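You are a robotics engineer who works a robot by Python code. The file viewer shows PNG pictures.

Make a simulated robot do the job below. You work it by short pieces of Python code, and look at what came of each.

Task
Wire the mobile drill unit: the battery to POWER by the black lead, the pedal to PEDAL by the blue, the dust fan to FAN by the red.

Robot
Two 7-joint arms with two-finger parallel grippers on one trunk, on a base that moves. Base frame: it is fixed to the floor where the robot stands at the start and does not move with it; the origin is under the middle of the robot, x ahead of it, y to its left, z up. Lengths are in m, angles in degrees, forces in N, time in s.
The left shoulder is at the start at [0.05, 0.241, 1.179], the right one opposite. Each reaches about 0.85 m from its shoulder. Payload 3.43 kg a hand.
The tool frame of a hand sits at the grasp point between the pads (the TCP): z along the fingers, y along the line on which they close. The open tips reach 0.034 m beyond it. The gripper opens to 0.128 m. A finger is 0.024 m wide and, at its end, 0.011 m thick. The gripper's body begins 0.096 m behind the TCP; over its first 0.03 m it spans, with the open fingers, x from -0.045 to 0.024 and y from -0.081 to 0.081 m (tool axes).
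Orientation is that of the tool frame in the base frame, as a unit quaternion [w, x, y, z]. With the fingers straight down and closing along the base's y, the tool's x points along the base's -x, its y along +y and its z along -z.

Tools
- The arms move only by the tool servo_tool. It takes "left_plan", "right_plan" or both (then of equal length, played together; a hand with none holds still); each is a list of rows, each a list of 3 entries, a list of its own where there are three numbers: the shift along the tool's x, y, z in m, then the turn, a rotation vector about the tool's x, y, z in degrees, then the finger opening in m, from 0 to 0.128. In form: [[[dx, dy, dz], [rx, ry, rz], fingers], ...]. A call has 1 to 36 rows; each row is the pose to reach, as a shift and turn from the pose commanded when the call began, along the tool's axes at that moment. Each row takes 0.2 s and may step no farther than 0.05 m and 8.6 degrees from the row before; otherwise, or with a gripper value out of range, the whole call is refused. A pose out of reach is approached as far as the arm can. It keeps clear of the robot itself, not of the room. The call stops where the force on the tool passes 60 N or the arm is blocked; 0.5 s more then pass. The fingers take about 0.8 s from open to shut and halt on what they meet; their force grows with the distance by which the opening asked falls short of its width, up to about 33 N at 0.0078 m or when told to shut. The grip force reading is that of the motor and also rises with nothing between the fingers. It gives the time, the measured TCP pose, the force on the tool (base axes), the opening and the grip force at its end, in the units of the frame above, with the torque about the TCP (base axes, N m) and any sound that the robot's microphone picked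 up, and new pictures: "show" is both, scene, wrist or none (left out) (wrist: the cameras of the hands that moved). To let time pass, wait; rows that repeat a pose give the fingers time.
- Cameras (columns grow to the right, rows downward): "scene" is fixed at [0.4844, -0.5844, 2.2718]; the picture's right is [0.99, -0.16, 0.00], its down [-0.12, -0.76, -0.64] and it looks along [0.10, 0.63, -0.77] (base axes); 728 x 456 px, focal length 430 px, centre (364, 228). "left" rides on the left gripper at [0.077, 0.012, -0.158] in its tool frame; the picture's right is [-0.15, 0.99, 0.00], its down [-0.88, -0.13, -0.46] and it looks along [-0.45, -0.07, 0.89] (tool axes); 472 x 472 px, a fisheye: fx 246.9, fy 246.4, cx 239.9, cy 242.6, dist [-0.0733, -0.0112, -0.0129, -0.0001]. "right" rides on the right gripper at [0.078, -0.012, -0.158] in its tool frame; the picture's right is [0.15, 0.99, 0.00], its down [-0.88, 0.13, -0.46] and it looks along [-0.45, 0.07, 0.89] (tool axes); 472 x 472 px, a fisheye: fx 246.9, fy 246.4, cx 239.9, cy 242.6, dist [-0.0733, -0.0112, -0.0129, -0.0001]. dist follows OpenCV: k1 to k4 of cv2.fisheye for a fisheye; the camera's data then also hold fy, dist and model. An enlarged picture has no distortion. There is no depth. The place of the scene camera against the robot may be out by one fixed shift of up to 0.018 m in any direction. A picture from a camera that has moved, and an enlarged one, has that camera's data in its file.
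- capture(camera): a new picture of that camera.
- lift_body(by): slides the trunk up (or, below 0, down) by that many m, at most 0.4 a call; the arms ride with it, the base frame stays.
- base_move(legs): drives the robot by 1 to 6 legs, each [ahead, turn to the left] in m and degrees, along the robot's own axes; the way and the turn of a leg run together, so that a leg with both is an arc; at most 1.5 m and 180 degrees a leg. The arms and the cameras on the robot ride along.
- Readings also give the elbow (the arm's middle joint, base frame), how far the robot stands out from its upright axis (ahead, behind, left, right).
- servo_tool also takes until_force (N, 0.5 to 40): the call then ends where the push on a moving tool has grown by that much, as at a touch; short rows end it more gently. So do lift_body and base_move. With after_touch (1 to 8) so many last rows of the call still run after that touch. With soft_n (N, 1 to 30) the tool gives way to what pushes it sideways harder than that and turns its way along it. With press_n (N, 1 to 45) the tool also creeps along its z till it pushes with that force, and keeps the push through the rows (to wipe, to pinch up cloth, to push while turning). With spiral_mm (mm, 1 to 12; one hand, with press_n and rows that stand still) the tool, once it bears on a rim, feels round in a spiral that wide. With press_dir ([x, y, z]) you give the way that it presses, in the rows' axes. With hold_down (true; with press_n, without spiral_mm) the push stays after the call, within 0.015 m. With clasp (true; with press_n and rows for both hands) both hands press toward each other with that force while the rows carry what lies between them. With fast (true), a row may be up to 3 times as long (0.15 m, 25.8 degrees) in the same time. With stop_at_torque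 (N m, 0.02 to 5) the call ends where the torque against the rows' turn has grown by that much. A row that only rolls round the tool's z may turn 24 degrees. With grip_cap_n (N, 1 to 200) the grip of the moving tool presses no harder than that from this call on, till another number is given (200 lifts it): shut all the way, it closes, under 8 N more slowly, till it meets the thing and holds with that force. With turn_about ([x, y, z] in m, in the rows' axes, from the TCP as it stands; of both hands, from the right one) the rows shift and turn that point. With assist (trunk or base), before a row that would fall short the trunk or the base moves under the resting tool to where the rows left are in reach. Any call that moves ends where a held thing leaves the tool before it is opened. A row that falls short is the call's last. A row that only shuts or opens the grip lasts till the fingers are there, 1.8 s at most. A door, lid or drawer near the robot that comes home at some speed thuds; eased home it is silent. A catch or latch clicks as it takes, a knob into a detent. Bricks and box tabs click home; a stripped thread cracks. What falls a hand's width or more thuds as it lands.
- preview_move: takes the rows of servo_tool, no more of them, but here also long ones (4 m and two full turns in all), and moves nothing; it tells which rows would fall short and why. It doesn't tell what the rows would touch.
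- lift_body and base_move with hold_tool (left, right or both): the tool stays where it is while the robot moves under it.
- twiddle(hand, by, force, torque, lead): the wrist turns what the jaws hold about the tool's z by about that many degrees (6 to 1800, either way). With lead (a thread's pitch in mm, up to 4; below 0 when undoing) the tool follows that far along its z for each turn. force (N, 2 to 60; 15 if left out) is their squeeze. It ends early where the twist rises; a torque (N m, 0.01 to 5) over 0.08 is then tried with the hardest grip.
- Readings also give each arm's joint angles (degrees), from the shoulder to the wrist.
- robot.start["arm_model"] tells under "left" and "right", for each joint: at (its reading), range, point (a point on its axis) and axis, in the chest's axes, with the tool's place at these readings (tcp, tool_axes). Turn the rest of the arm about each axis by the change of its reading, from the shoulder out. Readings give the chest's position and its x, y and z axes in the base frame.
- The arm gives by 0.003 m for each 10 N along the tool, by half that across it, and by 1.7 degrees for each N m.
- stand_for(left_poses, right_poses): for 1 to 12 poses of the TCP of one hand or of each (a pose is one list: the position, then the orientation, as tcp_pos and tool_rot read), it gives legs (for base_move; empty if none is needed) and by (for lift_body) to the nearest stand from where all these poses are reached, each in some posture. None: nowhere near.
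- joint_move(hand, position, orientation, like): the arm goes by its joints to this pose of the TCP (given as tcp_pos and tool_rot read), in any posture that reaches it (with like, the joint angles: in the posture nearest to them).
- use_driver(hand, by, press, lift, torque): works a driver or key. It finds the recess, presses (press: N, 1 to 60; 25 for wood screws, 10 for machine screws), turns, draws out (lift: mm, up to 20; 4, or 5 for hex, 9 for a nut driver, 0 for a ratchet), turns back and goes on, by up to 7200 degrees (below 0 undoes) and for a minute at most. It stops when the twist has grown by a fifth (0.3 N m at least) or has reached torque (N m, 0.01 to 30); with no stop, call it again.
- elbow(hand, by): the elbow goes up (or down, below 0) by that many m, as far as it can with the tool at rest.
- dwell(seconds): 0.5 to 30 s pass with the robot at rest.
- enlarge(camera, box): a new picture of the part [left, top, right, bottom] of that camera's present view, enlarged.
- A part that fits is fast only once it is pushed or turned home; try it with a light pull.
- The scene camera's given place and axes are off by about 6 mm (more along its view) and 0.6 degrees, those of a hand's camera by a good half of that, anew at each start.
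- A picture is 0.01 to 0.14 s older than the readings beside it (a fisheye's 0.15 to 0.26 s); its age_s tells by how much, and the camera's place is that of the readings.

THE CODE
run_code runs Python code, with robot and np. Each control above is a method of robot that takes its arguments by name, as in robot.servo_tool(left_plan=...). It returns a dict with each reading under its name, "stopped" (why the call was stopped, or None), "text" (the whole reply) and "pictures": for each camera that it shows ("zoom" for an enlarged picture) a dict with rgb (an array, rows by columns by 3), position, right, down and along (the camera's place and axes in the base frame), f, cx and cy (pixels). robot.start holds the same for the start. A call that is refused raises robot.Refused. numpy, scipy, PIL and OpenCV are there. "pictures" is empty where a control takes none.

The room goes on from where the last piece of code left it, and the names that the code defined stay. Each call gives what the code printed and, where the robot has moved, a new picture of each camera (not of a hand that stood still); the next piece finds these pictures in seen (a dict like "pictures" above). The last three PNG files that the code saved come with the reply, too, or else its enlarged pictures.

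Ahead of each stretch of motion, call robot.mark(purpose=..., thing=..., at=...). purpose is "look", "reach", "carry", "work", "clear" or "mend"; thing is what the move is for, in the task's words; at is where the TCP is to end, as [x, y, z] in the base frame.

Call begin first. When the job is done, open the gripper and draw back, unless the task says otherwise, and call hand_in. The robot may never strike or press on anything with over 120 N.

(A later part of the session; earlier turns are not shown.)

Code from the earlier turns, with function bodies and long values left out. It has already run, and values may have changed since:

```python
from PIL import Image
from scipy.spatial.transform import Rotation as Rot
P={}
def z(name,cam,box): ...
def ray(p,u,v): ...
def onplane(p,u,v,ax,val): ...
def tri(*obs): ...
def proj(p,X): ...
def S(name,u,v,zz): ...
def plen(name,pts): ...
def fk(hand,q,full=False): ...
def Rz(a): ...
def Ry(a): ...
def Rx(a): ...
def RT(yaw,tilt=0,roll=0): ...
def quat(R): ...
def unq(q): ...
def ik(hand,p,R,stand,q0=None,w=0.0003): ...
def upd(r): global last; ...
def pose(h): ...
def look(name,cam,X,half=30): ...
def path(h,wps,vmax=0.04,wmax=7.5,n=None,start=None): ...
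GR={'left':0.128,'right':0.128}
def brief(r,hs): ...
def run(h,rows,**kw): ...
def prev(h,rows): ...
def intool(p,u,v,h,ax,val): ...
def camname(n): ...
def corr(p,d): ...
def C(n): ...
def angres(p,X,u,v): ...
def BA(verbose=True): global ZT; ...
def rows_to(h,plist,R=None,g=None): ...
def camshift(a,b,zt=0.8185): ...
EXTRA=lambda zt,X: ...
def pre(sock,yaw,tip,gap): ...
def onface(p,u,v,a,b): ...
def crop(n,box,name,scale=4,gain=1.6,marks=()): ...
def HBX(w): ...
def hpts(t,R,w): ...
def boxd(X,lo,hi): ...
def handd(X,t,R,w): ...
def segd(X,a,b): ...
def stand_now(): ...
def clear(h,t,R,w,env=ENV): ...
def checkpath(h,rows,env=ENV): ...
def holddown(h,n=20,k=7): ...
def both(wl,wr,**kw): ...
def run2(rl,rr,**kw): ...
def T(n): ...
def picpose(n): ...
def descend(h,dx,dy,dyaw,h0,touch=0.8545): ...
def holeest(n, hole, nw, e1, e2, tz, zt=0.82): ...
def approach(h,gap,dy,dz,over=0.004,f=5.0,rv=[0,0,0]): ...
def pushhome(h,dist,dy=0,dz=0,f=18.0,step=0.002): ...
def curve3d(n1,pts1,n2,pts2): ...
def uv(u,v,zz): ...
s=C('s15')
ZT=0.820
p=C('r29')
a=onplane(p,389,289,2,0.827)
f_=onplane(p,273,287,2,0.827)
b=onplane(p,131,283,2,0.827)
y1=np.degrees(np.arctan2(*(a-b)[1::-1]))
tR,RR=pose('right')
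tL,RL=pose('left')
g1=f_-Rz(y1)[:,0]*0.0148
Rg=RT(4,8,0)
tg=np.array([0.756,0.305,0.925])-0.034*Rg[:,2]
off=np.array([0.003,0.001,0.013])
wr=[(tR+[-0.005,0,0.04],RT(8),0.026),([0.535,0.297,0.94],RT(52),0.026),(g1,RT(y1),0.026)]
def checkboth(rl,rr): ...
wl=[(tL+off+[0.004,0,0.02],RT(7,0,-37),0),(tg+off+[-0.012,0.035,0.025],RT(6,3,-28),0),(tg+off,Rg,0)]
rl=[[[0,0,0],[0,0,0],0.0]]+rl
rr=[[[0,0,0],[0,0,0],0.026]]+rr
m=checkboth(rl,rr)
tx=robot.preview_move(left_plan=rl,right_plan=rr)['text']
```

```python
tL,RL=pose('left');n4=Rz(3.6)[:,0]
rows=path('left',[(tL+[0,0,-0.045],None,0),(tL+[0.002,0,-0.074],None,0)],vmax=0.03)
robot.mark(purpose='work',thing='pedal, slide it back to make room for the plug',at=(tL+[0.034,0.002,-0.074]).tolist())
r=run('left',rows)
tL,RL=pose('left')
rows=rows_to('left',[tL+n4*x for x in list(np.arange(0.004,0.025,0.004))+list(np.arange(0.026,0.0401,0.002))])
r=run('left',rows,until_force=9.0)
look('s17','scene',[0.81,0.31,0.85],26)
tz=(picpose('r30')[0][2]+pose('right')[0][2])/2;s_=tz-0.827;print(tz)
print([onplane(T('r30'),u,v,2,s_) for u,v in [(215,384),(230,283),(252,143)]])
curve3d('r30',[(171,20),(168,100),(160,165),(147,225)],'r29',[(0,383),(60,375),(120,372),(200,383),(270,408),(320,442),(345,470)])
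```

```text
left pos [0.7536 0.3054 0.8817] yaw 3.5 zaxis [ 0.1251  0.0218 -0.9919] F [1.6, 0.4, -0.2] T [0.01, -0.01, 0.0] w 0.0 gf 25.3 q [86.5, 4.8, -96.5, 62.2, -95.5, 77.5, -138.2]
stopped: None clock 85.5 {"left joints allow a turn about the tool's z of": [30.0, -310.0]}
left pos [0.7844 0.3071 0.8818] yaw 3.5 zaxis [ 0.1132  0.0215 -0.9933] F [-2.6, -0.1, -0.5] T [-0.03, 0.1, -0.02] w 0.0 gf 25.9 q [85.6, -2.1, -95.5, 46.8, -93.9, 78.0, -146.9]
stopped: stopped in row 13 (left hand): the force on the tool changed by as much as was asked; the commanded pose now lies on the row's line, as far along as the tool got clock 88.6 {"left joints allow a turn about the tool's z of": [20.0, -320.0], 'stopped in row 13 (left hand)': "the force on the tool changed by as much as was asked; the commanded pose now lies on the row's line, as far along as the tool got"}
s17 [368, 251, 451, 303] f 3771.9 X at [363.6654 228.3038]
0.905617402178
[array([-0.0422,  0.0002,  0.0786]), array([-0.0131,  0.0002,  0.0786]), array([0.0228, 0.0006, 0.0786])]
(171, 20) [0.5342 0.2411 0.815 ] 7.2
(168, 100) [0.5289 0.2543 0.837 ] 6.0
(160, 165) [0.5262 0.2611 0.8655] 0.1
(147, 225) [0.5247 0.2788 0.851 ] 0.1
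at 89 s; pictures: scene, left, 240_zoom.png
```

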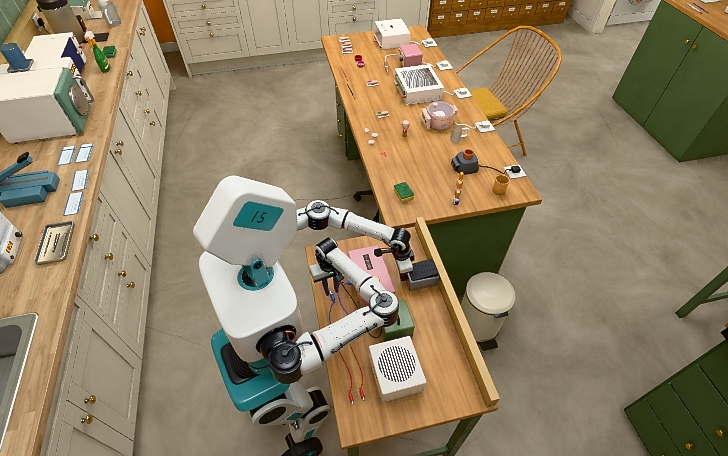

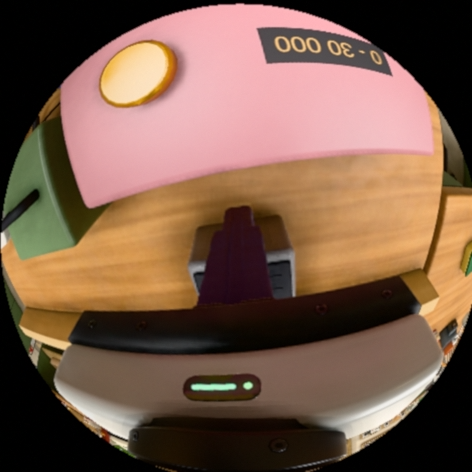

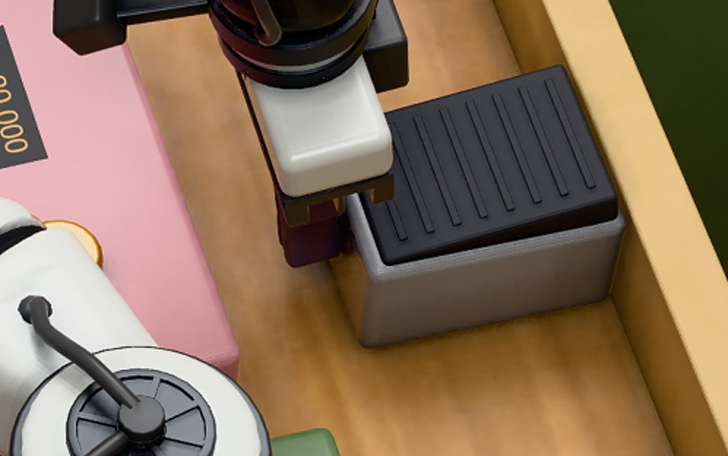

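```python
look('r31','right',[0.505,0.285,0.827],55)
tz=(picpose('r31')[0][2]+pose('right')[0][2])/2;s_=tz-0.827;print(tz)
Image.fromarray(P['r31']['rgb']).save('a.png')
a=onplane(T('r31'),215,384,2,s_);print(a,P['r31']['cx'],P['r30']['cx'],P['r31']['cy'],P['r30']['cy'])
```

```text
r31 [182, 152, 292, 262] f 977.0 X at [236.5689 250.4689]
0.9056173702970001
[-0.0422  0.0002  0.0786] 248.8 248.8 391.8 391.8
at 89 s; pictures: a.png
```

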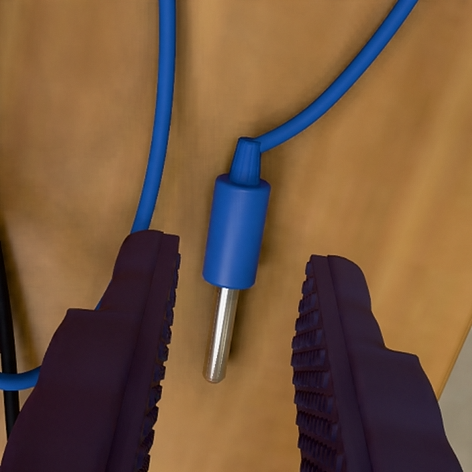

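```python
dx,dy=0.0033,-0.001;d=0.9056-0.8545;g=0.022
robot.mark(purpose='reach',thing='blue lead, second plug',at=[0.503,0.278,0.854])
r=run('right',[[[dx*0.6,dy+0.004,0.010],[0,0,0],0.023],[[dx,dy+0.007,0.024],[0,0,0],g],[[dx,dy+0.006,0.034],[0,0,0],g],[[dx,dy+0.001,0.039],[0,0,0],g],[[dx,dy,d-0.005],[0,0,0],g]])
r=run('right',[[[0,0,zz],[0,0,0],g] for zz in np.arange(0.0012,0.011,0.0012)],until_force=2.0)
look('r32','right',[0.503,0.288,0.827],45);print(picpose('r32')[0])
```

```text
right pos [0.5038 0.2784 0.8599] yaw 102.0 zaxis [ 0.0003 -0.0028 -1.    ] F [0.1, 1.3, -0.3] T [0.01, -0.01, 0.03] w 0.0219 gf 0.0 q [84.4, 1.6, -99.7, 101.8, -97.5, 81.7, -160.4]
stopped: None clock 90.1 {"right joints allow a turn about the tool's z of": [340.0, -10.0]}
right pos [0.5032 0.2783 0.8542] yaw 102.0 zaxis [ 0.0003 -0.0028 -1.    ] F [-0.2, -0.5, -0.2] T [0.03, 0.02, 0.01] w 0.0219 gf 0.1 q [83.8, 1.4, -100.3, 101.4, -98.2, 81.2, -160.5]
stopped: stopped in row 6 (right hand): the force on the tool changed by as much as was asked; the commanded pose now lies on the row's line, as far along as the tool got clock 91.9 {"right joints allow a turn about the tool's z of": [340.0, -10.0], 'stopped in row 6 (right hand)': "the force on the tool changed by as much as was asked; the commanded pose now lies on the row's line, as far along as the tool got"}
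r32 [190, 189, 280, 279] f 1249.7 X at [236.7706 240.198 ]
[0.5019 0.2782 0.8543]
at 92 s; pictures: scene, right, 247_zoom.png
```

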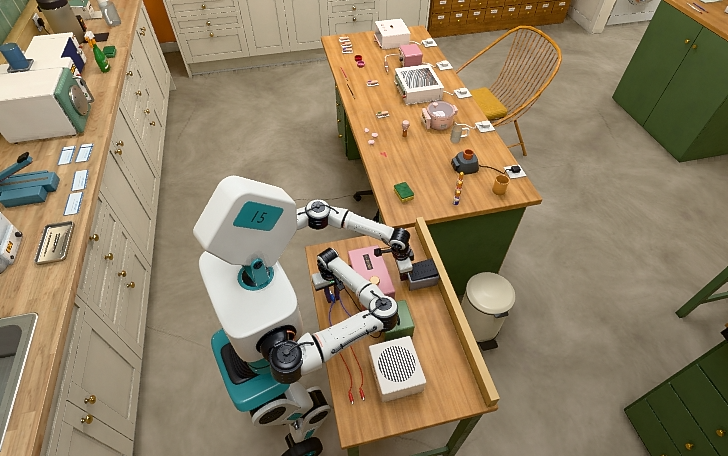

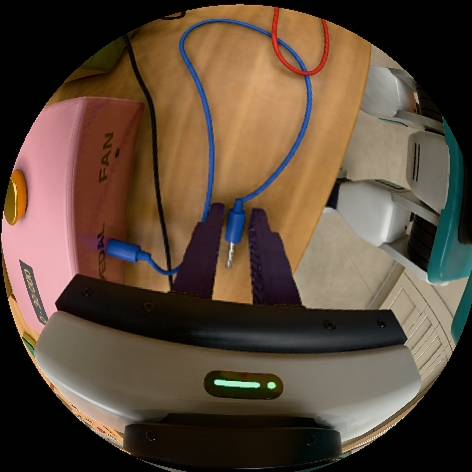

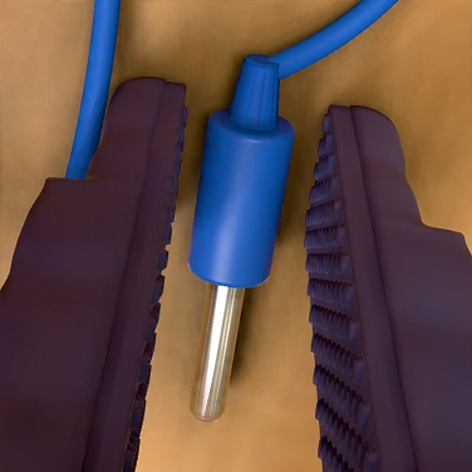

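```python
tp=onplane(T('r32'),207,421,2,0.027);fr=onplane(T('r32'),229,288,2,0.020);bk=onplane(T('r32'),262,58,2,0.025);print(tp,fr,bk)
r=run('right',[[[fr[0]+0.0152,(tp[1]+bk[1])/2-0.0007,-0.0003],[0,0,0],0.0]])
tL,RL=pose('left');Rb=RT(4.5,-3,0)
tb=lambda x:np.array([x,0.331-(0.7385-x)*0.08,0.846])-0.034*Rb[:,2]
rows=path('left',[(tb(0.752),Rb,0),(tb(0.742),Rb,0)],vmax=0.02)
p0,R0_=pose('left');rv=rows[-1][1]
rows+=[[(R0_.T@(tb(x)-p0)).tolist(),rv,0] for x in (0.738,0.734,0.730,0.726,0.723)]
checkpath('left',rows);prev('left',rows)
robot.mark(purpose='work',thing='drill unit, draw it 1 cm from the pedal',at=tb(0.723).tolist())
r=run('left',rows,until_force=22)
look('s18','scene',[0.78,0.31,0.87],26)
```

```text
[-0.0449 -0.0001  0.027 ] [-0.0147 -0.0002  0.02  ] [ 0.0216 -0.0002  0.025 ]
right pos [0.5046 0.2784 0.8546] yaw 102.0 zaxis [ 0.0003 -0.0028 -1.    ] F [0.1, -0.1, 0.0] T [0.0, 0.04, 0.01] w 0.0124 gf 33.1 q [83.9, 1.6, -100.3, 101.4, -98.1, 81.2, -160.7]
stopped: None clock 92.7 {"right joints allow a turn about the tool's z of": [340.0, -10.0]}
{'hand': (0.061, 8), 'fore': (0.082, 8), 'unit': (0.0, 3), 'knob': (0.036, 8), 'pedal': (0.0, 0), 'fan': (0.213, 0), 'handle': (0.087, 0)}
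9 rows; every row is in reach
left pos [0.7287 0.3309 0.879 ] yaw 4.7 zaxis [-0.0459 -0.0039 -0.9989] F [4.6, -0.5, -0.8] T [0.02, -0.18, -0.01] w 0.0 gf 25.6 q [85.5, 5.8, -94.6, 57.0, -89.6, 85.6, -144.3]
stopped: None clock 96.2 {"left joints allow a turn about the tool's z of": [20.0, -310.0]}
s18 [361, 249, 444, 301] f 3771.9 X at [362.6538 229.9359]
at 96 s; pictures: scene, right, left, 253_zoom.png
```

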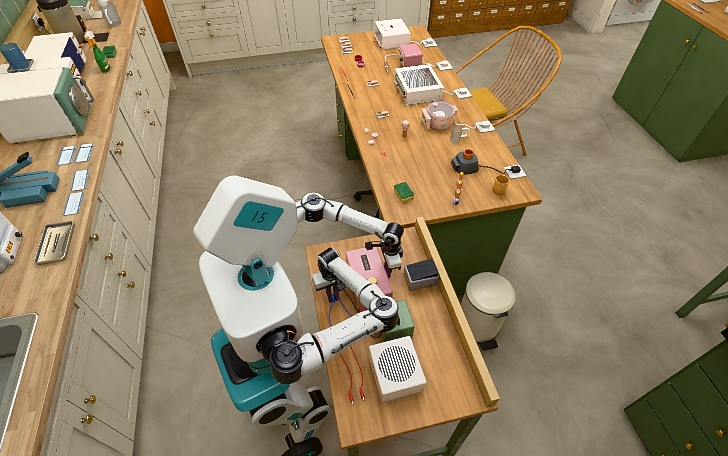

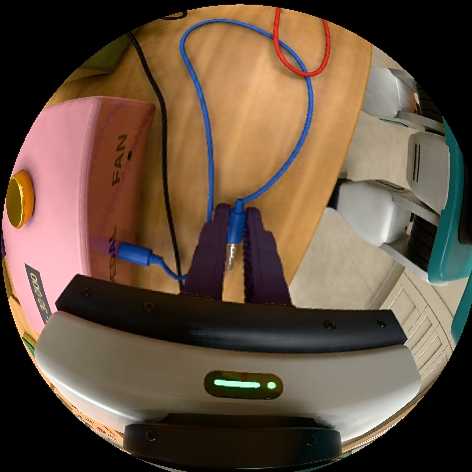

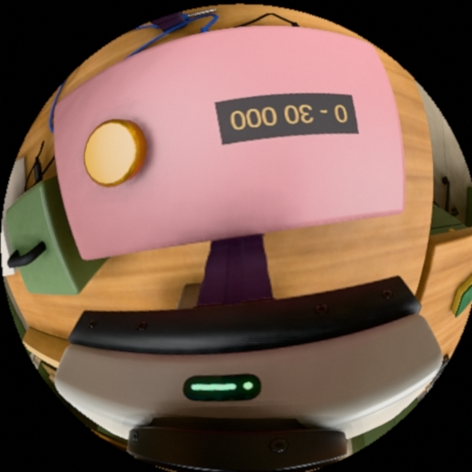

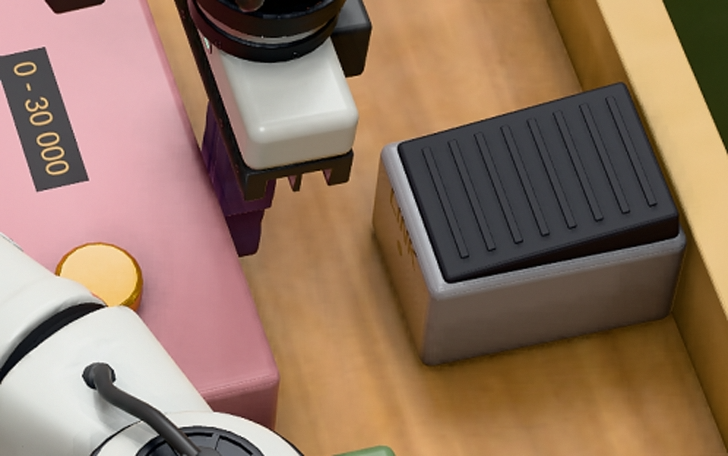

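```python
tR,RR=pose('right');tL,RL=pose('left')
wl=[(tL+[0.014,0.002,0.03],RT(5,0,0),0),(tL+[0.010,0.03,0.11],RT(6,0,-5),0),([0.64,0.53,1.06],RT(12,0,-15),0)]
wr=[(tR+[-0.003,0.003,0.05],RT(98),0),([0.515,0.31,0.98],RT(70),0),([0.56,0.335,1.04],RT(30),0)]
rl,rr=both(wl,wr)
m=checkboth(rl,rr);tx=robot.preview_move(left_plan=rl,right_plan=rr)['text'];print(len(rr),tx)
assert m>0.02 and 'every row' in tx
robot.mark(purpose='carry',thing='blue lead, second plug to the pedal',at=[0.752,0.303,0.887])
r=run2(rl,rr)
r=upd(robot.base_move(legs=[[0,10]]));brief(r,['left','right']);print(r['robot x, y, heading'])
look('s19','scene',[0.62,0.2,0.85],70)
```

```text
hand-hand 0.062 5
14 every row is in reach
left pos [0.6396 0.5278 1.061 ] yaw 11.7 zaxis [ 0.0438 -0.2506 -0.9671] F [-0.5, 0.0, 0.4] T [-0.01, 0.0, 0.0] w 0.0 gf 25.7 q [96.5, 43.5, -79.4, 73.5, -75.6, 100.2, -154.8]
right pos [0.5587 0.3355 1.0397] yaw 30.1 zaxis [ 0.001  -0.0039 -1.    ] F [0.2, 0.0, 0.4] T [-0.01, -0.02, -0.02] w 0.0124 gf 33.2 q [101.4, -4.4, -84.6, 80.3, -79.5, 96.5, -103.9]
stopped: None clock 99.4 {"left joints allow a turn about the tool's z of": [10.0, -330.0], "right joints allow a turn about the tool's z of": [290.0, -60.0]}
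left pos [0.5627 0.592  1.0599] yaw 21.5 zaxis [ 0.0857 -0.2382 -0.9674] F [0.5, 0.7, -1.0] T [0.03, 0.01, 0.04] w 0.0 gf 25.4 q [96.6, 43.3, -79.5, 73.4, -75.6, 100.2, -154.8]
right pos [0.5164 0.388  1.0393] yaw 39.9 zaxis [ 0.0026 -0.0012 -1.    ] F [0.3, 1.2, -0.2] T [0.01, -0.01, 0.02] w 0.0123 gf 32.9 q [101.4, -4.4, -84.6, 80.3, -79.6, 96.5, -104.0]
stopped: None clock 100.8 {}
[0.2266, 0.106, 30.3]
s19 [255, 238, 478, 378] f 1401.0 X at [363.4875 229.293 ]
at 101 s; pictures: scene, right, left, 259_zoom.png
```

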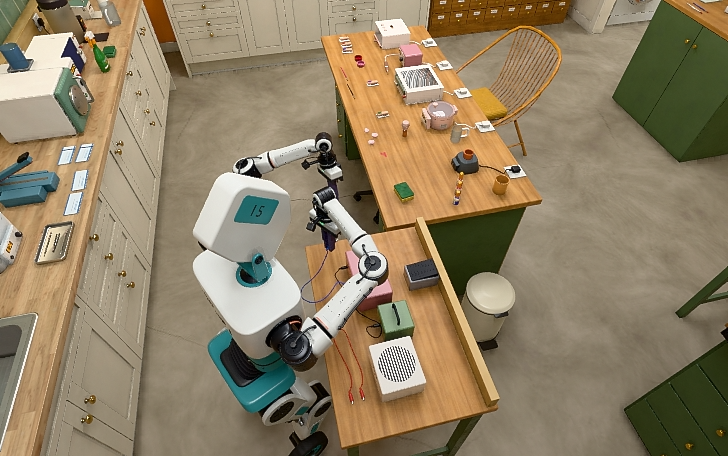

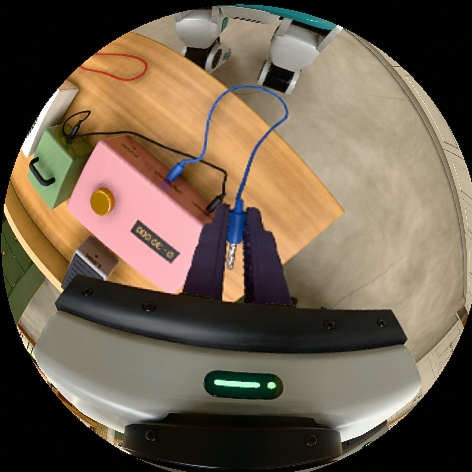

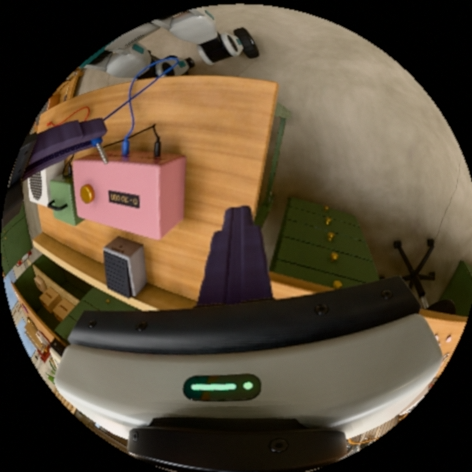

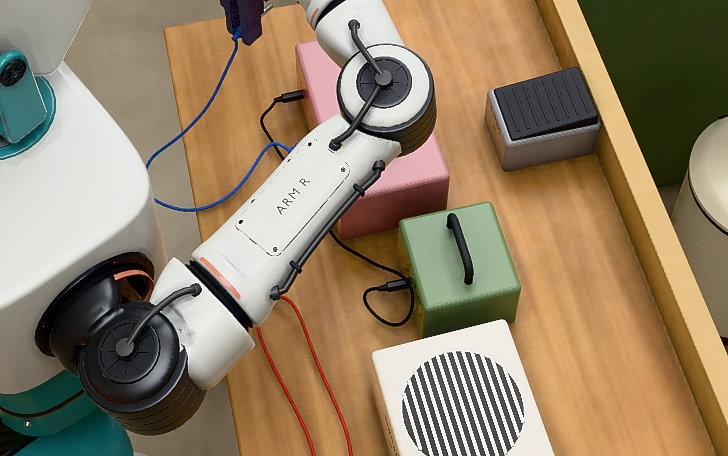

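```python
s=C('s18');hp=onplane(s,400,246,2,0.86);print(hp,onplane(s,423,365,2,0.823),onplane(s,373,229,2,0.823),onplane(s,277,375,2,0.906),onplane(s,152,20,2,0.906))
tgt=pre([hp[0],hp[1]+0.001,0.86],3.8,[-0.0452,0.0005,0.027],0.007);tgt[2]=0.945;print(tgt)
rows=path('right',[([0.62,0.385,1.03],RT(22),0),([0.715,0.335,0.995],RT(7),0),(tgt,RT(3.8),0)],vmax=0.033)
checkpath('right',rows);prev('right',rows)
r=run('right',rows)
look('r33','right',[0.775,0.305,0.87],60);look('s20','scene',[0.76,0.31,0.89],26);look('l16','left',[0.76,0.31,0.89],25)
```

```text
[0.8002 0.3064 0.86  ] [0.8042 0.266  0.823 ] [0.7984 0.3408 0.823 ] [0.7239 0.223  0.906 ] [0.7068 0.4155 0.906 ]
[0.7482 0.3035 0.945 ]
{'hand': (0.085, 2), 'fore': (0.163, 0), 'unit': (0.006, 11), 'knob': (0.044, 9), 'pedal': (0.021, 11), 'fan': (0.233, 11), 'handle': (0.116, 11)}
12 rows; every row is in reach
right pos [0.7477 0.3028 0.9446] yaw 3.7 zaxis [ 0.  0. -1.] F [-1.2, 0.9, -0.8] T [0.01, -0.01, 0.02] w 0.0124 gf 33.4 q [91.7, 18.0, -92.2, 70.3, -87.9, 89.0, -101.4]
stopped: None clock 104.4 {"right joints allow a turn about the tool's z of": [270.0, -70.0]}
r33 [177, 172, 297, 292] f 913.2 X at [238.0869 239.0277]
s20 [356, 247, 439, 299] f 3771.9 X at [364.9855 228.2765]
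l16 [87, 214, 137, 264] f 1564.0 X at [258.381 237.225]
at 104 s; pictures: scene, right, 264_zoom.png, 266_zoom.png, 268_zoom.png
```

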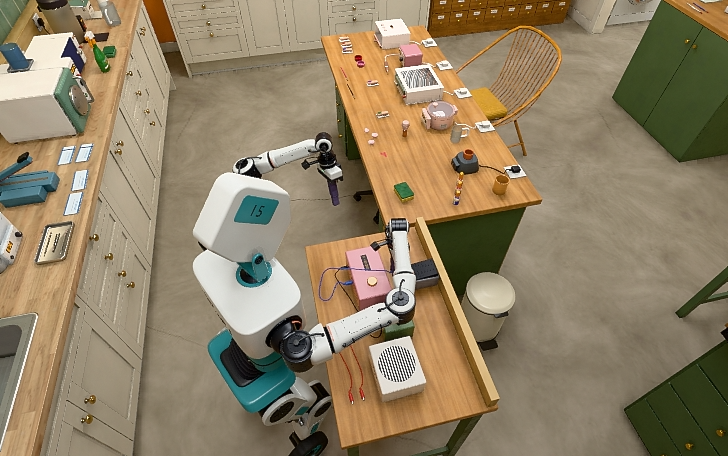

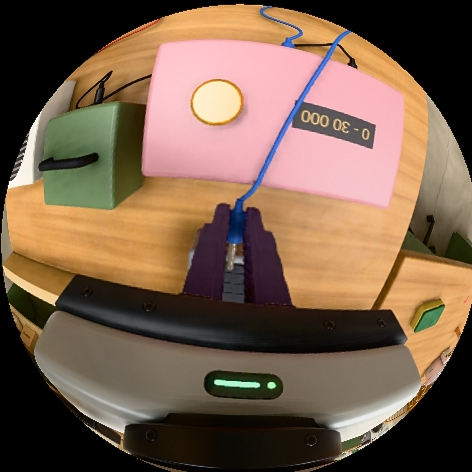

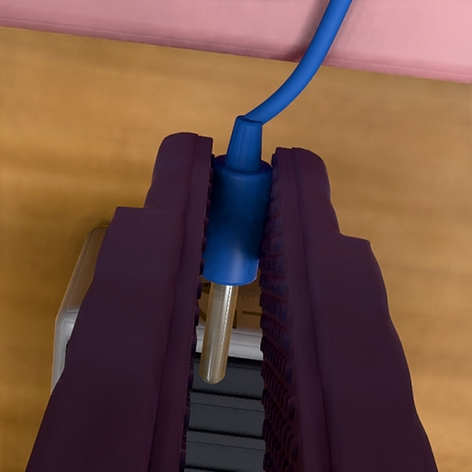

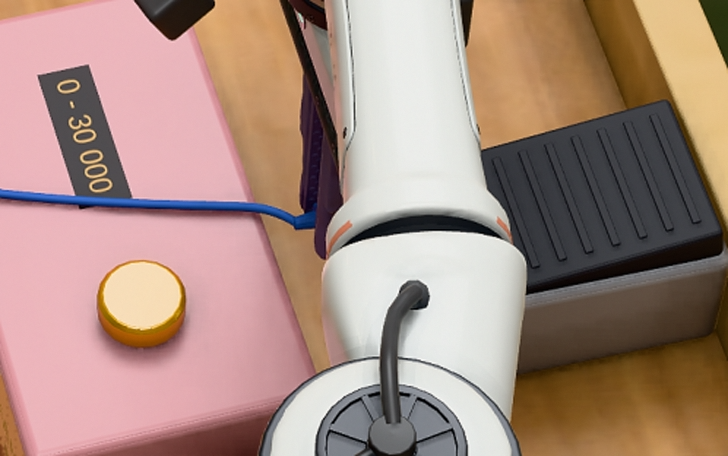

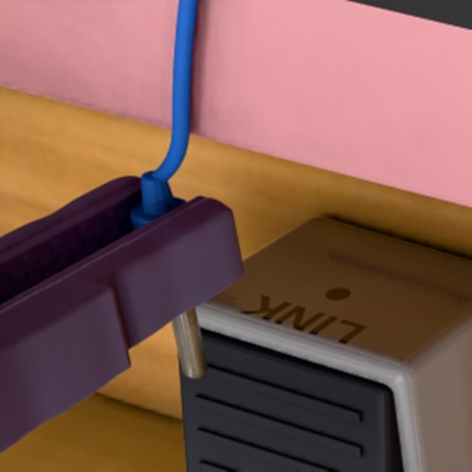

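```python
tz=(picpose('r33')[0][2]+pose('right')[0][2])/2;print(tz)
print('unit back',onplane(T('r33'),240,53,2,tz-0.907),'relief',onplane(T('r33'),249,118,2,0.025),'tip',onplane(T('r33'),212,384,2,0.027),'pedal top edge',onplane(T('r33'),245,331,2,tz-0.878))
print('pedal left edge',onplane(T('r33'),56,310,2,tz-0.878))
l=C('l16');print(tri((l,338,294),(C('s18'),400,246)),tri((l,198,378),(C('r33'),212,384)))
rows=path('right',[(pose('right')[0]+[0.001,0.0,-0.0575],RT(3.8),0)],vmax=0.014)
r=run('right',rows)
look('r34_wide','right',[0.80,0.306,0.86],80);look('l17','left',[0.79,0.306,0.86],16);look('r34','right',[0.795,0.306,0.86],26);print(picpose('r34'))
```

```text
0.944511880841
unit back [ 0.0309 -0.0032  0.0375] relief [0.0212 0.0001 0.025 ] tip [-0.0455  0.001   0.027 ] pedal top edge [-0.0533  0.01    0.0665]
pedal left edge [-0.0541 -0.0428  0.0665]
(array([0.8008, 0.3084, 0.8566]), [0.0002, 0.0002]) (array([0.7969, 0.3069, 0.9119]), [0.0007, 0.0007])
right pos [0.7489 0.3047 0.8866] yaw 3.7 zaxis [-0.0019 -0.0021 -1.    ] F [-1.9, -0.4, -0.4] T [0.0, 0.01, 0.0] w 0.0124 gf 32.8 q [86.5, 17.1, -94.5, 68.6, -91.1, 83.8, -102.0]
stopped: None clock 105.9 {"right joints allow a turn about the tool's z of": [270.0, -70.0]}
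r34_wide [151, 196, 311, 356] f 626.9 X at [242.3995 215.5058]
l17 [104, 227, 136, 259] f 1760.8 X at [240.2387 238.7156]
r34 [206, 245, 258, 297] f 1760.8 X at [238.7254 235.1604]
(array([0.7484, 0.3035, 0.8874]), array([[-0.9979, -0.0653, -0.0009],
       [-0.0652,  0.9979, -0.0026],
       [ 0.0011, -0.0027, -1.0001]]))
at 106 s; pictures: scene, right, 272_zoom.png, 274_zoom.png, 276_zoom.png
```

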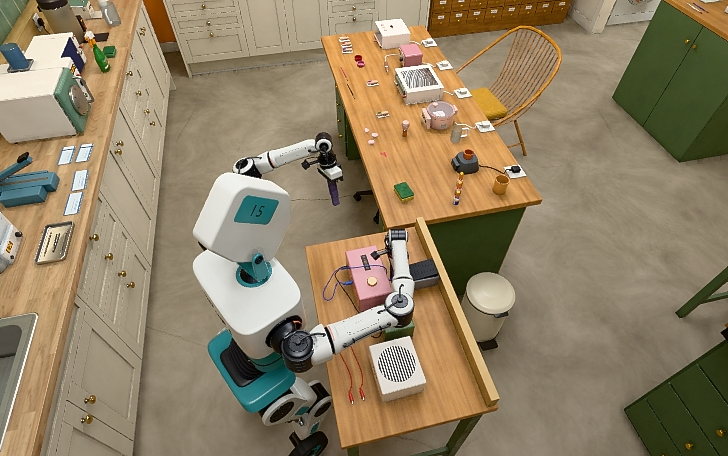

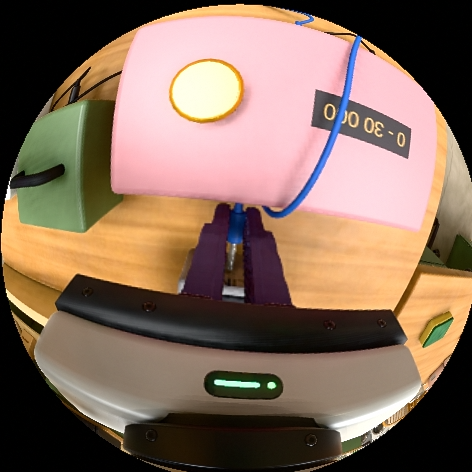

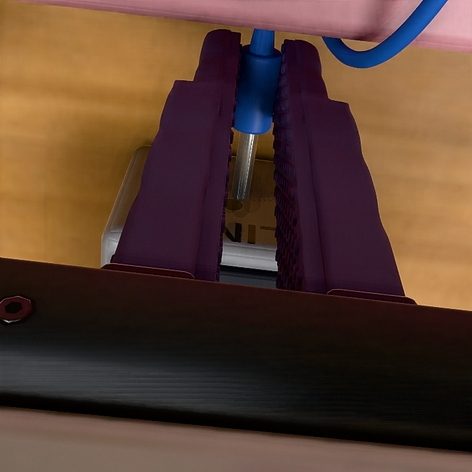

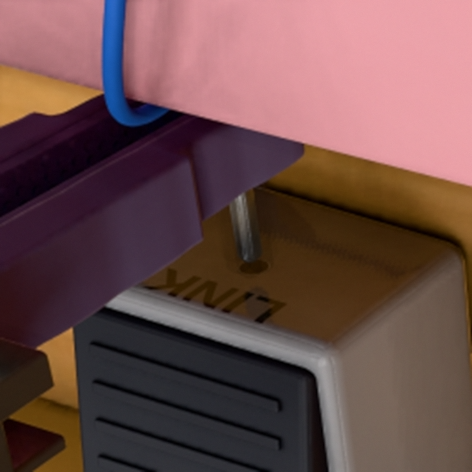

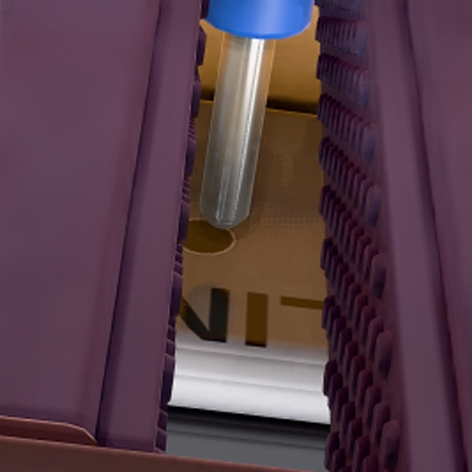

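```python
crop('l17',(190,200,320,330),'a.png',scale=6,gain=2);crop('r34',(150,160,300,290),'b.png',scale=6,gain=1.8)
l=C('l17');p=C('r34')
a,ea=tri((l,250,262),(p,224,229));b,eb=tri((l,253,266.5),(p,205,237));print(a,ea,b,eb,b-a)
tz=0.887
print('tip',onplane(T('r34'),224,229,2,0.027))
print(holeest('r34',(205,237),'r34',(205,98),(315,113),tz))
print('left bottom edge',onplane(l,270,191,2,0.823),onplane(l,440,238,2,0.823))
A,B=onplane(l,270,191,2,0.823),onplane(l,440,238,2,0.823);print(onface(l,253,266.5,A,B),np.degrees(np.arctan2(-(B-A)[0],(B-A)[1])))
# the same method on the unit's sockets, left camera, earlier view
l2=C('l2_unit');A,B=onplane(l2,85,218,2,0.823),onplane(l2,420,246,2,0.823);print(onface(l2,246,252,A,B))
```

```text
[0.7977 0.308  0.8567] [0.0012, 0.0012] [0.8017 0.3061 0.8535] [0.0013, 0.0013] [ 0.004  -0.0018 -0.0032]
tip [-0.0456  0.0009  0.027 ]
(array([-0.0505, -0.0011,  0.032 ]), np.float64(-0.7209398496775051), np.float64(0.8550029078220239))
left bottom edge [0.8006 0.2876 0.823 ] [0.7964 0.3448 0.823 ]
[0.799  0.3099 0.8583] 4.203978907869222
[0.5907 0.3201 0.8589]
at 106 s; pictures: a.png, b.png
```

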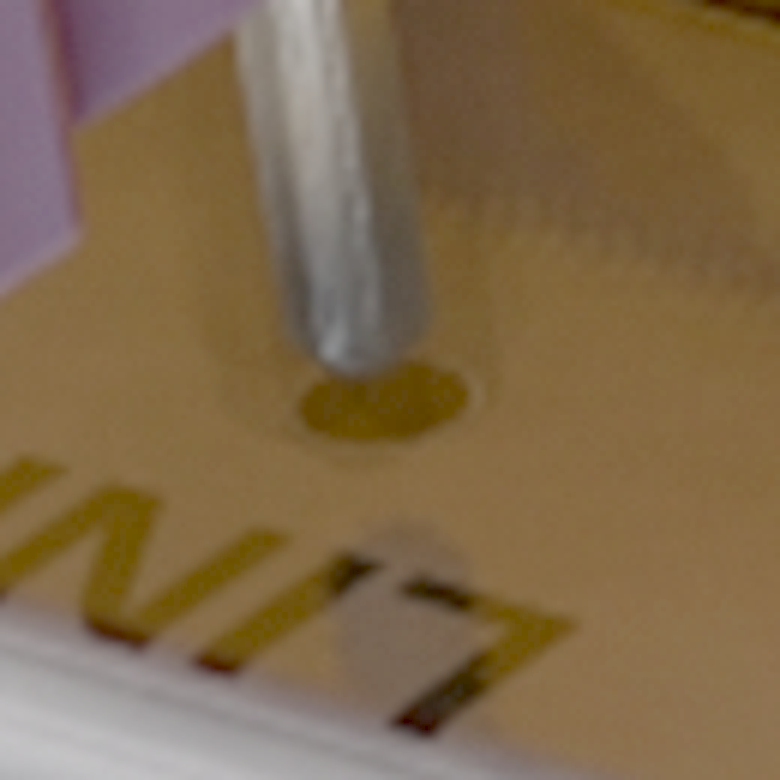

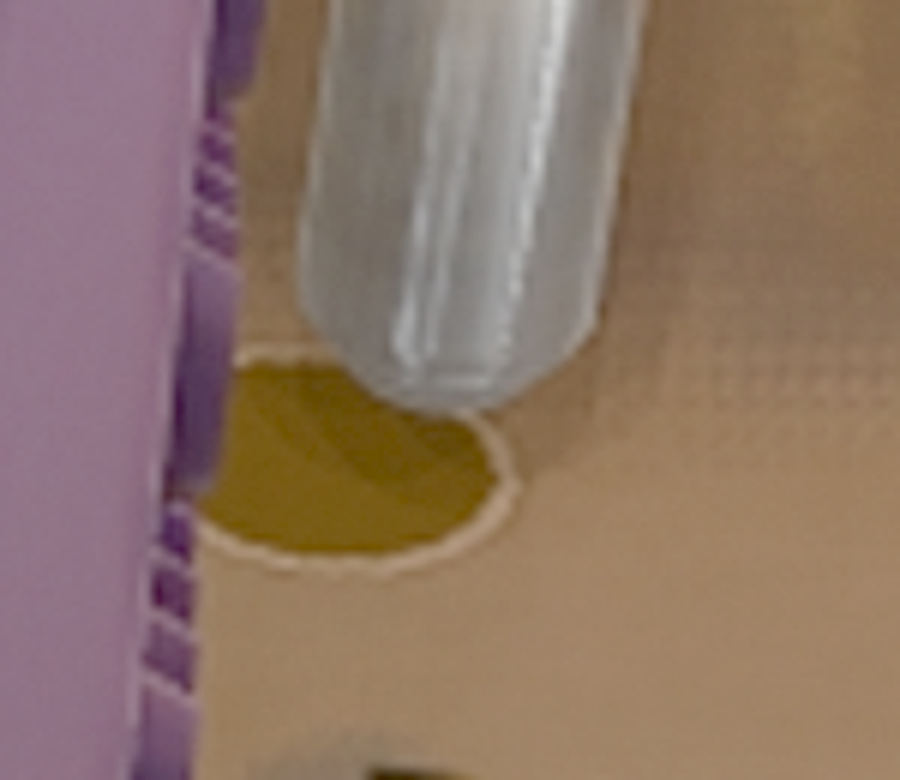

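```python
crop('r34',(150,200,300,350),'b.png',scale=6,gain=1.5)
def mirror(n,tip,mir,hole,s):
    a=onplane(T(n),*tip,2,s);b=onplane(T(n),*mir,2,s);xf=(a[0]+b[0])/2;H=onplane(T(n),*hole,0,xf)
    print('tip',a,'mirror',b,'gap',a[0]+0.0004-xf,'hole',H,'dy',H[1]-a[1],'dz',H[2]-s);return a[0]+0.0004-xf,H[1]-a[1],H[2]-s
mirror('r6_out',(232,133),(216,228),(205,203),0.028)
mirror('r34',(224,229),(209,283),(205,237),0.027)
```

```text
tip [-0.0231  0.0007  0.028 ] mirror [-0.0365  0.0005  0.028 ] gap 0.007088491873290786 hole [-0.0298 -0.0015  0.0225] dy -0.002177072489031674 dz -0.005529592936309644
tip [-0.0456  0.0009  0.027 ] mirror [-0.054   0.0001  0.027 ] gap 0.004581624198503234 hole [-0.0498 -0.0011  0.0309] dy -0.0020170447578162385 dz 0.003874314461684094
at 106 s; pictures: b.png
```

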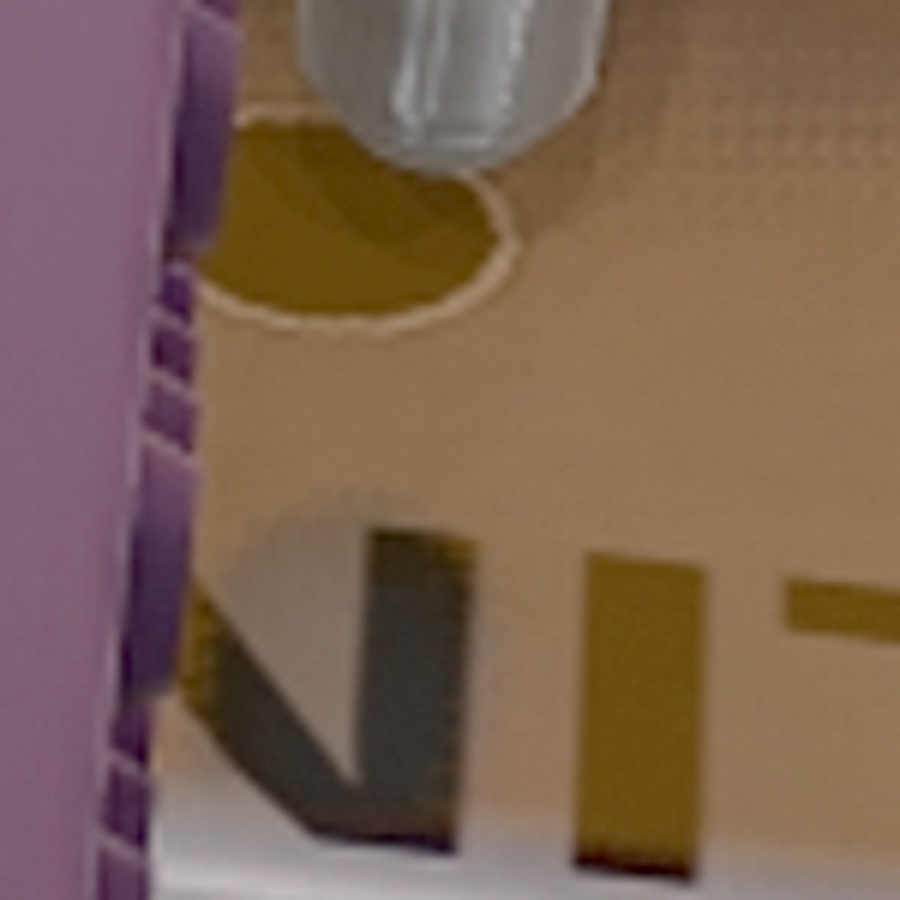

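```python
robot.mark(purpose='work',thing='blue plug into the pedal',at=[0.785,0.305,0.884])
r=approach('right',0.0045,-0.002,0.0032,over=0.006,f=5.0)
look('r35','right',[0.798,0.306,0.857],22);crop('r35',(130,130,330,330),'b.png',scale=4);print(picpose('r35')[0])
```

```text
right pos [0.756  0.3021 0.8853] yaw 3.7 zaxis [-0.0039 -0.0021 -1.    ] F [-0.8, 0.3, 0.9] T [0.0, -0.05, -0.01] w 0.0123 gf 32.5 q [86.3, 17.1, -94.3, 66.9, -90.9, 83.7, -103.7]
stopped: stopped in row 9 (right hand): the force on the tool changed by as much as was asked; the commanded pose now lies on the row's line, as far along as the tool got clock 108.4 {"right joints allow a turn about the tool's z of": [270.0, -60.0], 'stopped in row 9 (right hand)': "the force on the tool changed by as much as was asked; the commanded pose now lies on the row's line, as far along as the tool got"}
r35 [213, 245, 257, 289] f 1760.8 X at [239.6021 230.1984]
[0.7566 0.3015 0.8858]
at 108 s; pictures: scene, right, b.png
```

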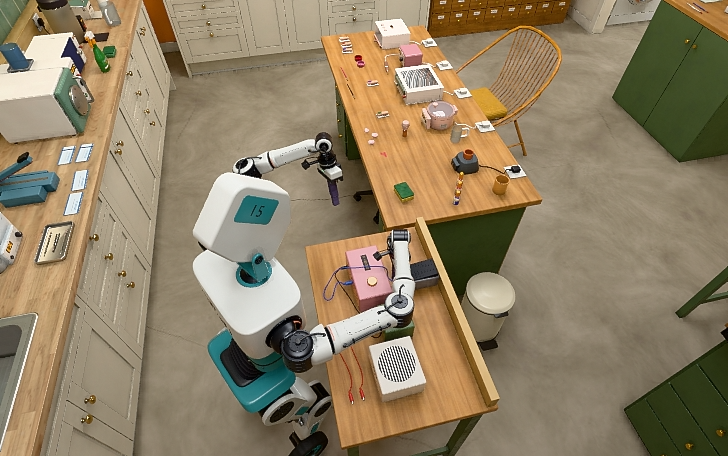

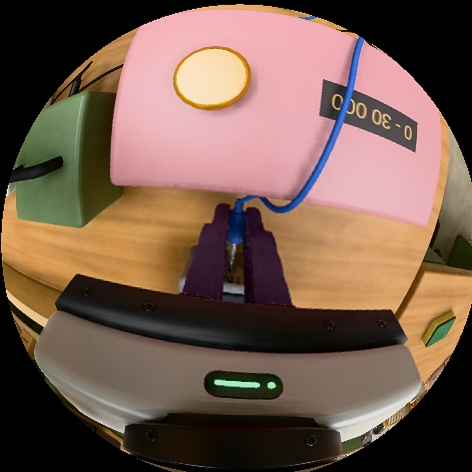

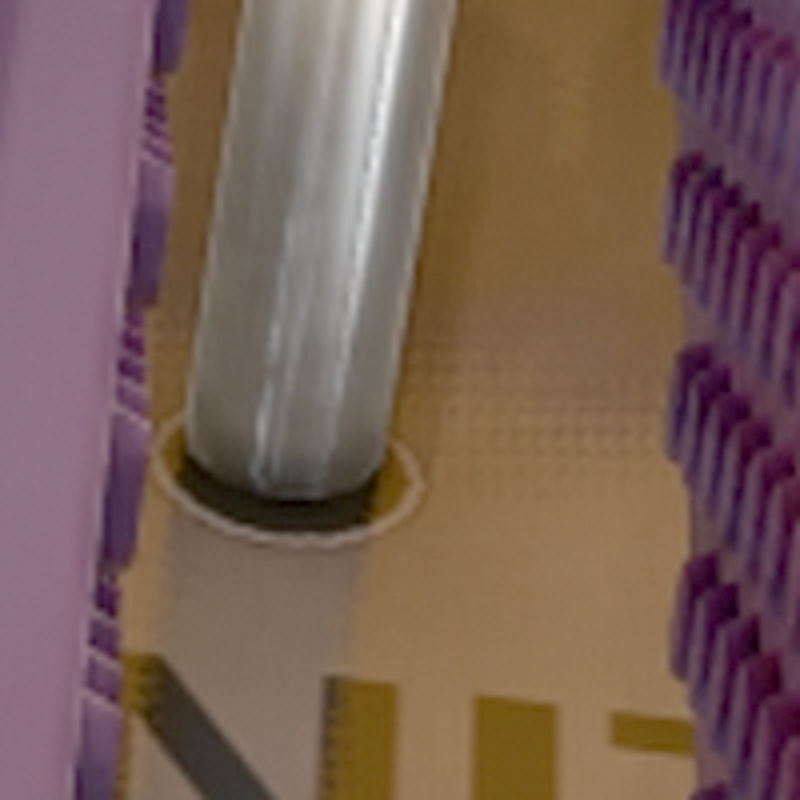

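```python
xs=[0.0005,0.002]+list(np.linspace(0.0045,0.0355,13))
rows=[[[-x,0,-0.0011],[0,0,0],0] for x in xs]
r=run('right',rows,until_force=20)
look('r36','right',[0.80,0.306,0.857],24);crop('r36',(110,110,350,350),'b.png',scale=3);print(picpose('r36')[0])
look('l18','left',[0.79,0.306,0.86],18);Image.fromarray(P['l18']['rgb']).save('a.png')
```

```text
right pos [0.7837 0.3039 0.8877] yaw 4.1 zaxis [-0.0079 -0.0023 -1.    ] F [-12.6, -2.0, 3.2] T [-0.04, 0.18, -0.04] w 0.0123 gf 33.4 q [86.1, 14.4, -93.8, 57.0, -89.9, 84.3, -111.2]
stopped: None clock 111.7 {"right joints allow a turn about the tool's z of": [280.0, -60.0], 'heard': 'snap'}
r36 [214, 216, 262, 264] f 1760.8 X at [236.4164 234.6543]
[0.7846 0.3046 0.888 ]
l18 [102, 226, 138, 262] f 1760.8 X at [249.9493 233.1699]
at 112 s; pictures: scene, right, b.png, a.png
```

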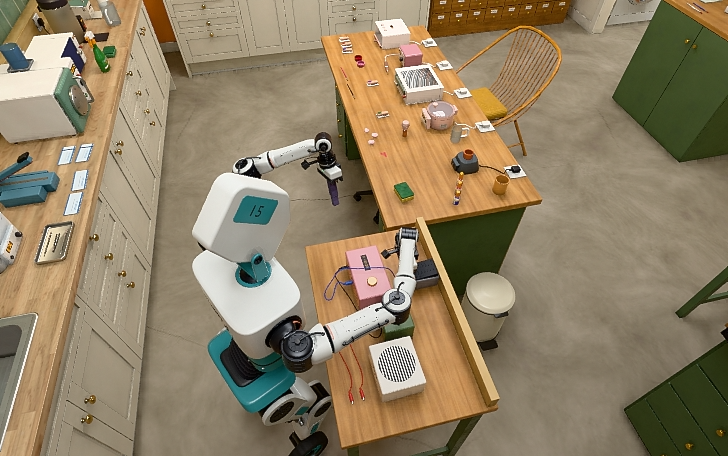

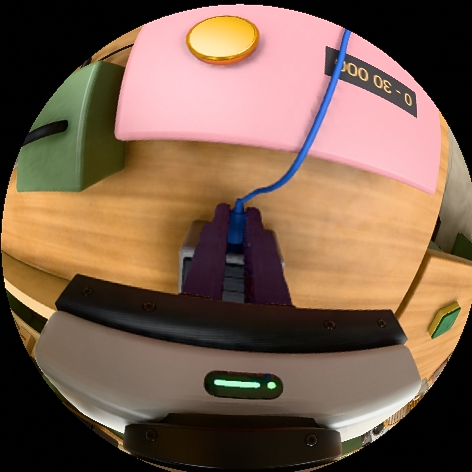

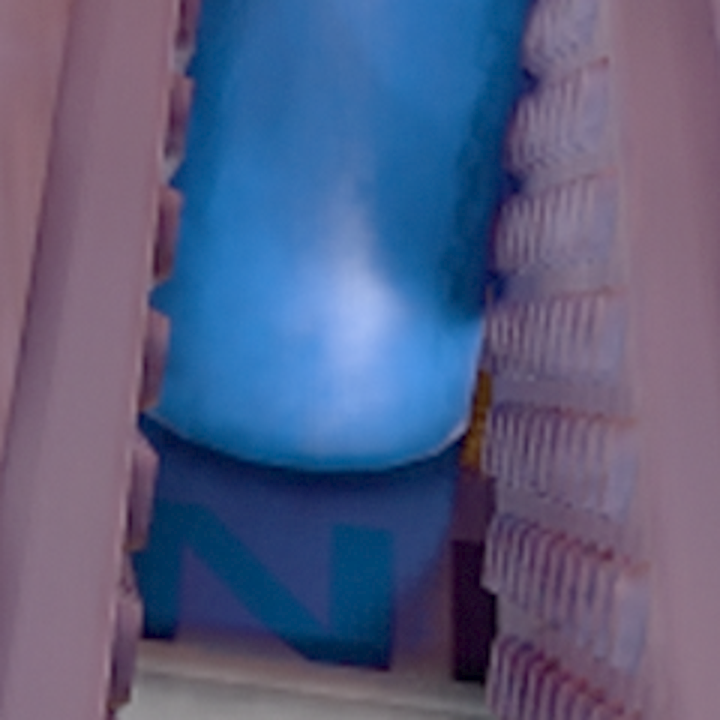

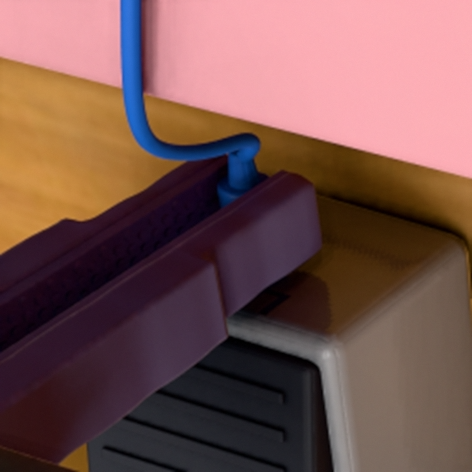

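```python
r=run('right',[[[x,0,0],[0,0,0],0] for x in (0.005,0.009,0.009,0.009)])
look('s21','scene',[0.54,-0.07,0.83],26)
for hd in (-5,0,5):
    st=(0.2266,0.106,hd,1.18);print(hd)
    for n,h,p,R in [('red1','right',[0.517,-0.103,0.854],RT(-83)),('red2','right',[0.555,-0.098,0.854],RT(-83)),('INPUT','right',[0.58,-0.057,0.887],RT(5)),('FAN','right',[0.56,0.24,0.887],RT(5)),('FANhi','right',[0.52,0.18,0.95],RT(5)),('holdfan','left',[0.733,-0.02,0.935],RT(7,0,-37)),('holdunit','left',[0.697,0.27,0.94],RT(7,0,-37))]:
        q,e,pts=ik(h,p,R,st,q0=[82,30,-92,90,-90,82,-100]);print('  ',n,round(e,4),np.round(q),np.round(pts[3],2))
```

```text
right pos [0.7822 0.3025 0.8869] yaw 3.9 zaxis [ 0.0041 -0.0039 -1.    ] F [0.2, 0.1, 0.7] T [0.04, -0.04, 0.05] w 0.0123 gf 32.5 q [86.3, 15.4, -94.1, 59.6, -90.7, 83.8, -109.4]
stopped: None clock 112.8 {'left_mean force': [0.06, 0.51, 0.19], 'right_mean force': [1.45, 1.69, 0.74], "right joints allow a turn about the tool's z of": [280.0, -60.0]}
s21 [314, 360, 397, 412] f 3771.9 X at [367.1326 223.9393]
-5
   red1 0.0 [  73.   53.  -92.  133. -109.   86.  -21.] [ 0.43 -0.39  1.12]
   red2 0.0 [  75.   49.  -92.  125. -106.   85.  -25.] [ 0.45 -0.38  1.12]
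   INPUT 0.0 [  85.   40.  -96.  120.  -98.   84. -109.] [ 0.49 -0.34  1.16]
   FAN 0.0 [ 84. -16. -95.  81. -95.  86. -92.] [ 0.55 -0.06  1.15]
   FANhi 0.0 [ 91.  -5. -90. 102. -89.  90. -83.] [ 0.57 -0.12  1.19]
   holdfan 0.0 [  77.   19.  -82.   85.  -94.   57. -105.] [0.6  0.4  1.11]
   holdunit 0.0 [  74.   68.  -80.  108.  -72.   59. -136.] [0.45 0.61 1.15]
0
   red1 0.0 [  72.   59.  -93.  137. -110.   85.  -18.] [ 0.44 -0.39  1.13]
   red2 0.0 [  74.   56.  -92.  130. -107.   84.  -22.] [ 0.46 -0.38  1.13]
   INPUT 0.0 [  84.   46.  -96.  125.  -99.   84. -106.] [ 0.5  -0.35  1.16]
   FAN 0.0 [ 84. -10. -95.  86. -95.  86. -88.] [ 0.58 -0.06  1.15]
   FANhi 0.0 [ 91.  -0. -90. 106. -89.  90. -78.] [ 0.59 -0.11  1.19]
   holdfan 0.0 [  77.   11.  -82.   79.  -92.   58. -110.] [0.58 0.39 1.11]
   holdunit 0.0 [  73.   59.  -77.  103.  -73.   62. -136.] [0.45 0.6  1.13]
5
   red1 0.0 [  71.   67.  -94.  142. -111.   83.  -16.] [ 0.45 -0.39  1.13]
   red2 0.0 [  73.   63.  -93.  134. -108.   83.  -20.] [ 0.47 -0.38  1.13]
   INPUT 0.0 [  84.   54.  -95.  129. -100.   84. -104.] [ 0.52 -0.35  1.16]
   FAN 0.0 [ 84.  -5. -95.  91. -96.  86. -84.] [ 0.6  -0.06  1.15]
   FANhi 0.0 [ 91.   5. -90. 110. -89.  90. -74.] [ 0.61 -0.11  1.19]
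   holdfan 0.0 [  77.    4.  -82.   72.  -90.   59. -115.] [0.56 0.38 1.11]
   holdunit 0.0 [  73.   50.  -76.   98.  -75.   65. -137.] [0.44 0.59 1.12]
at 113 s; pictures: scene, 290_zoom.png
```

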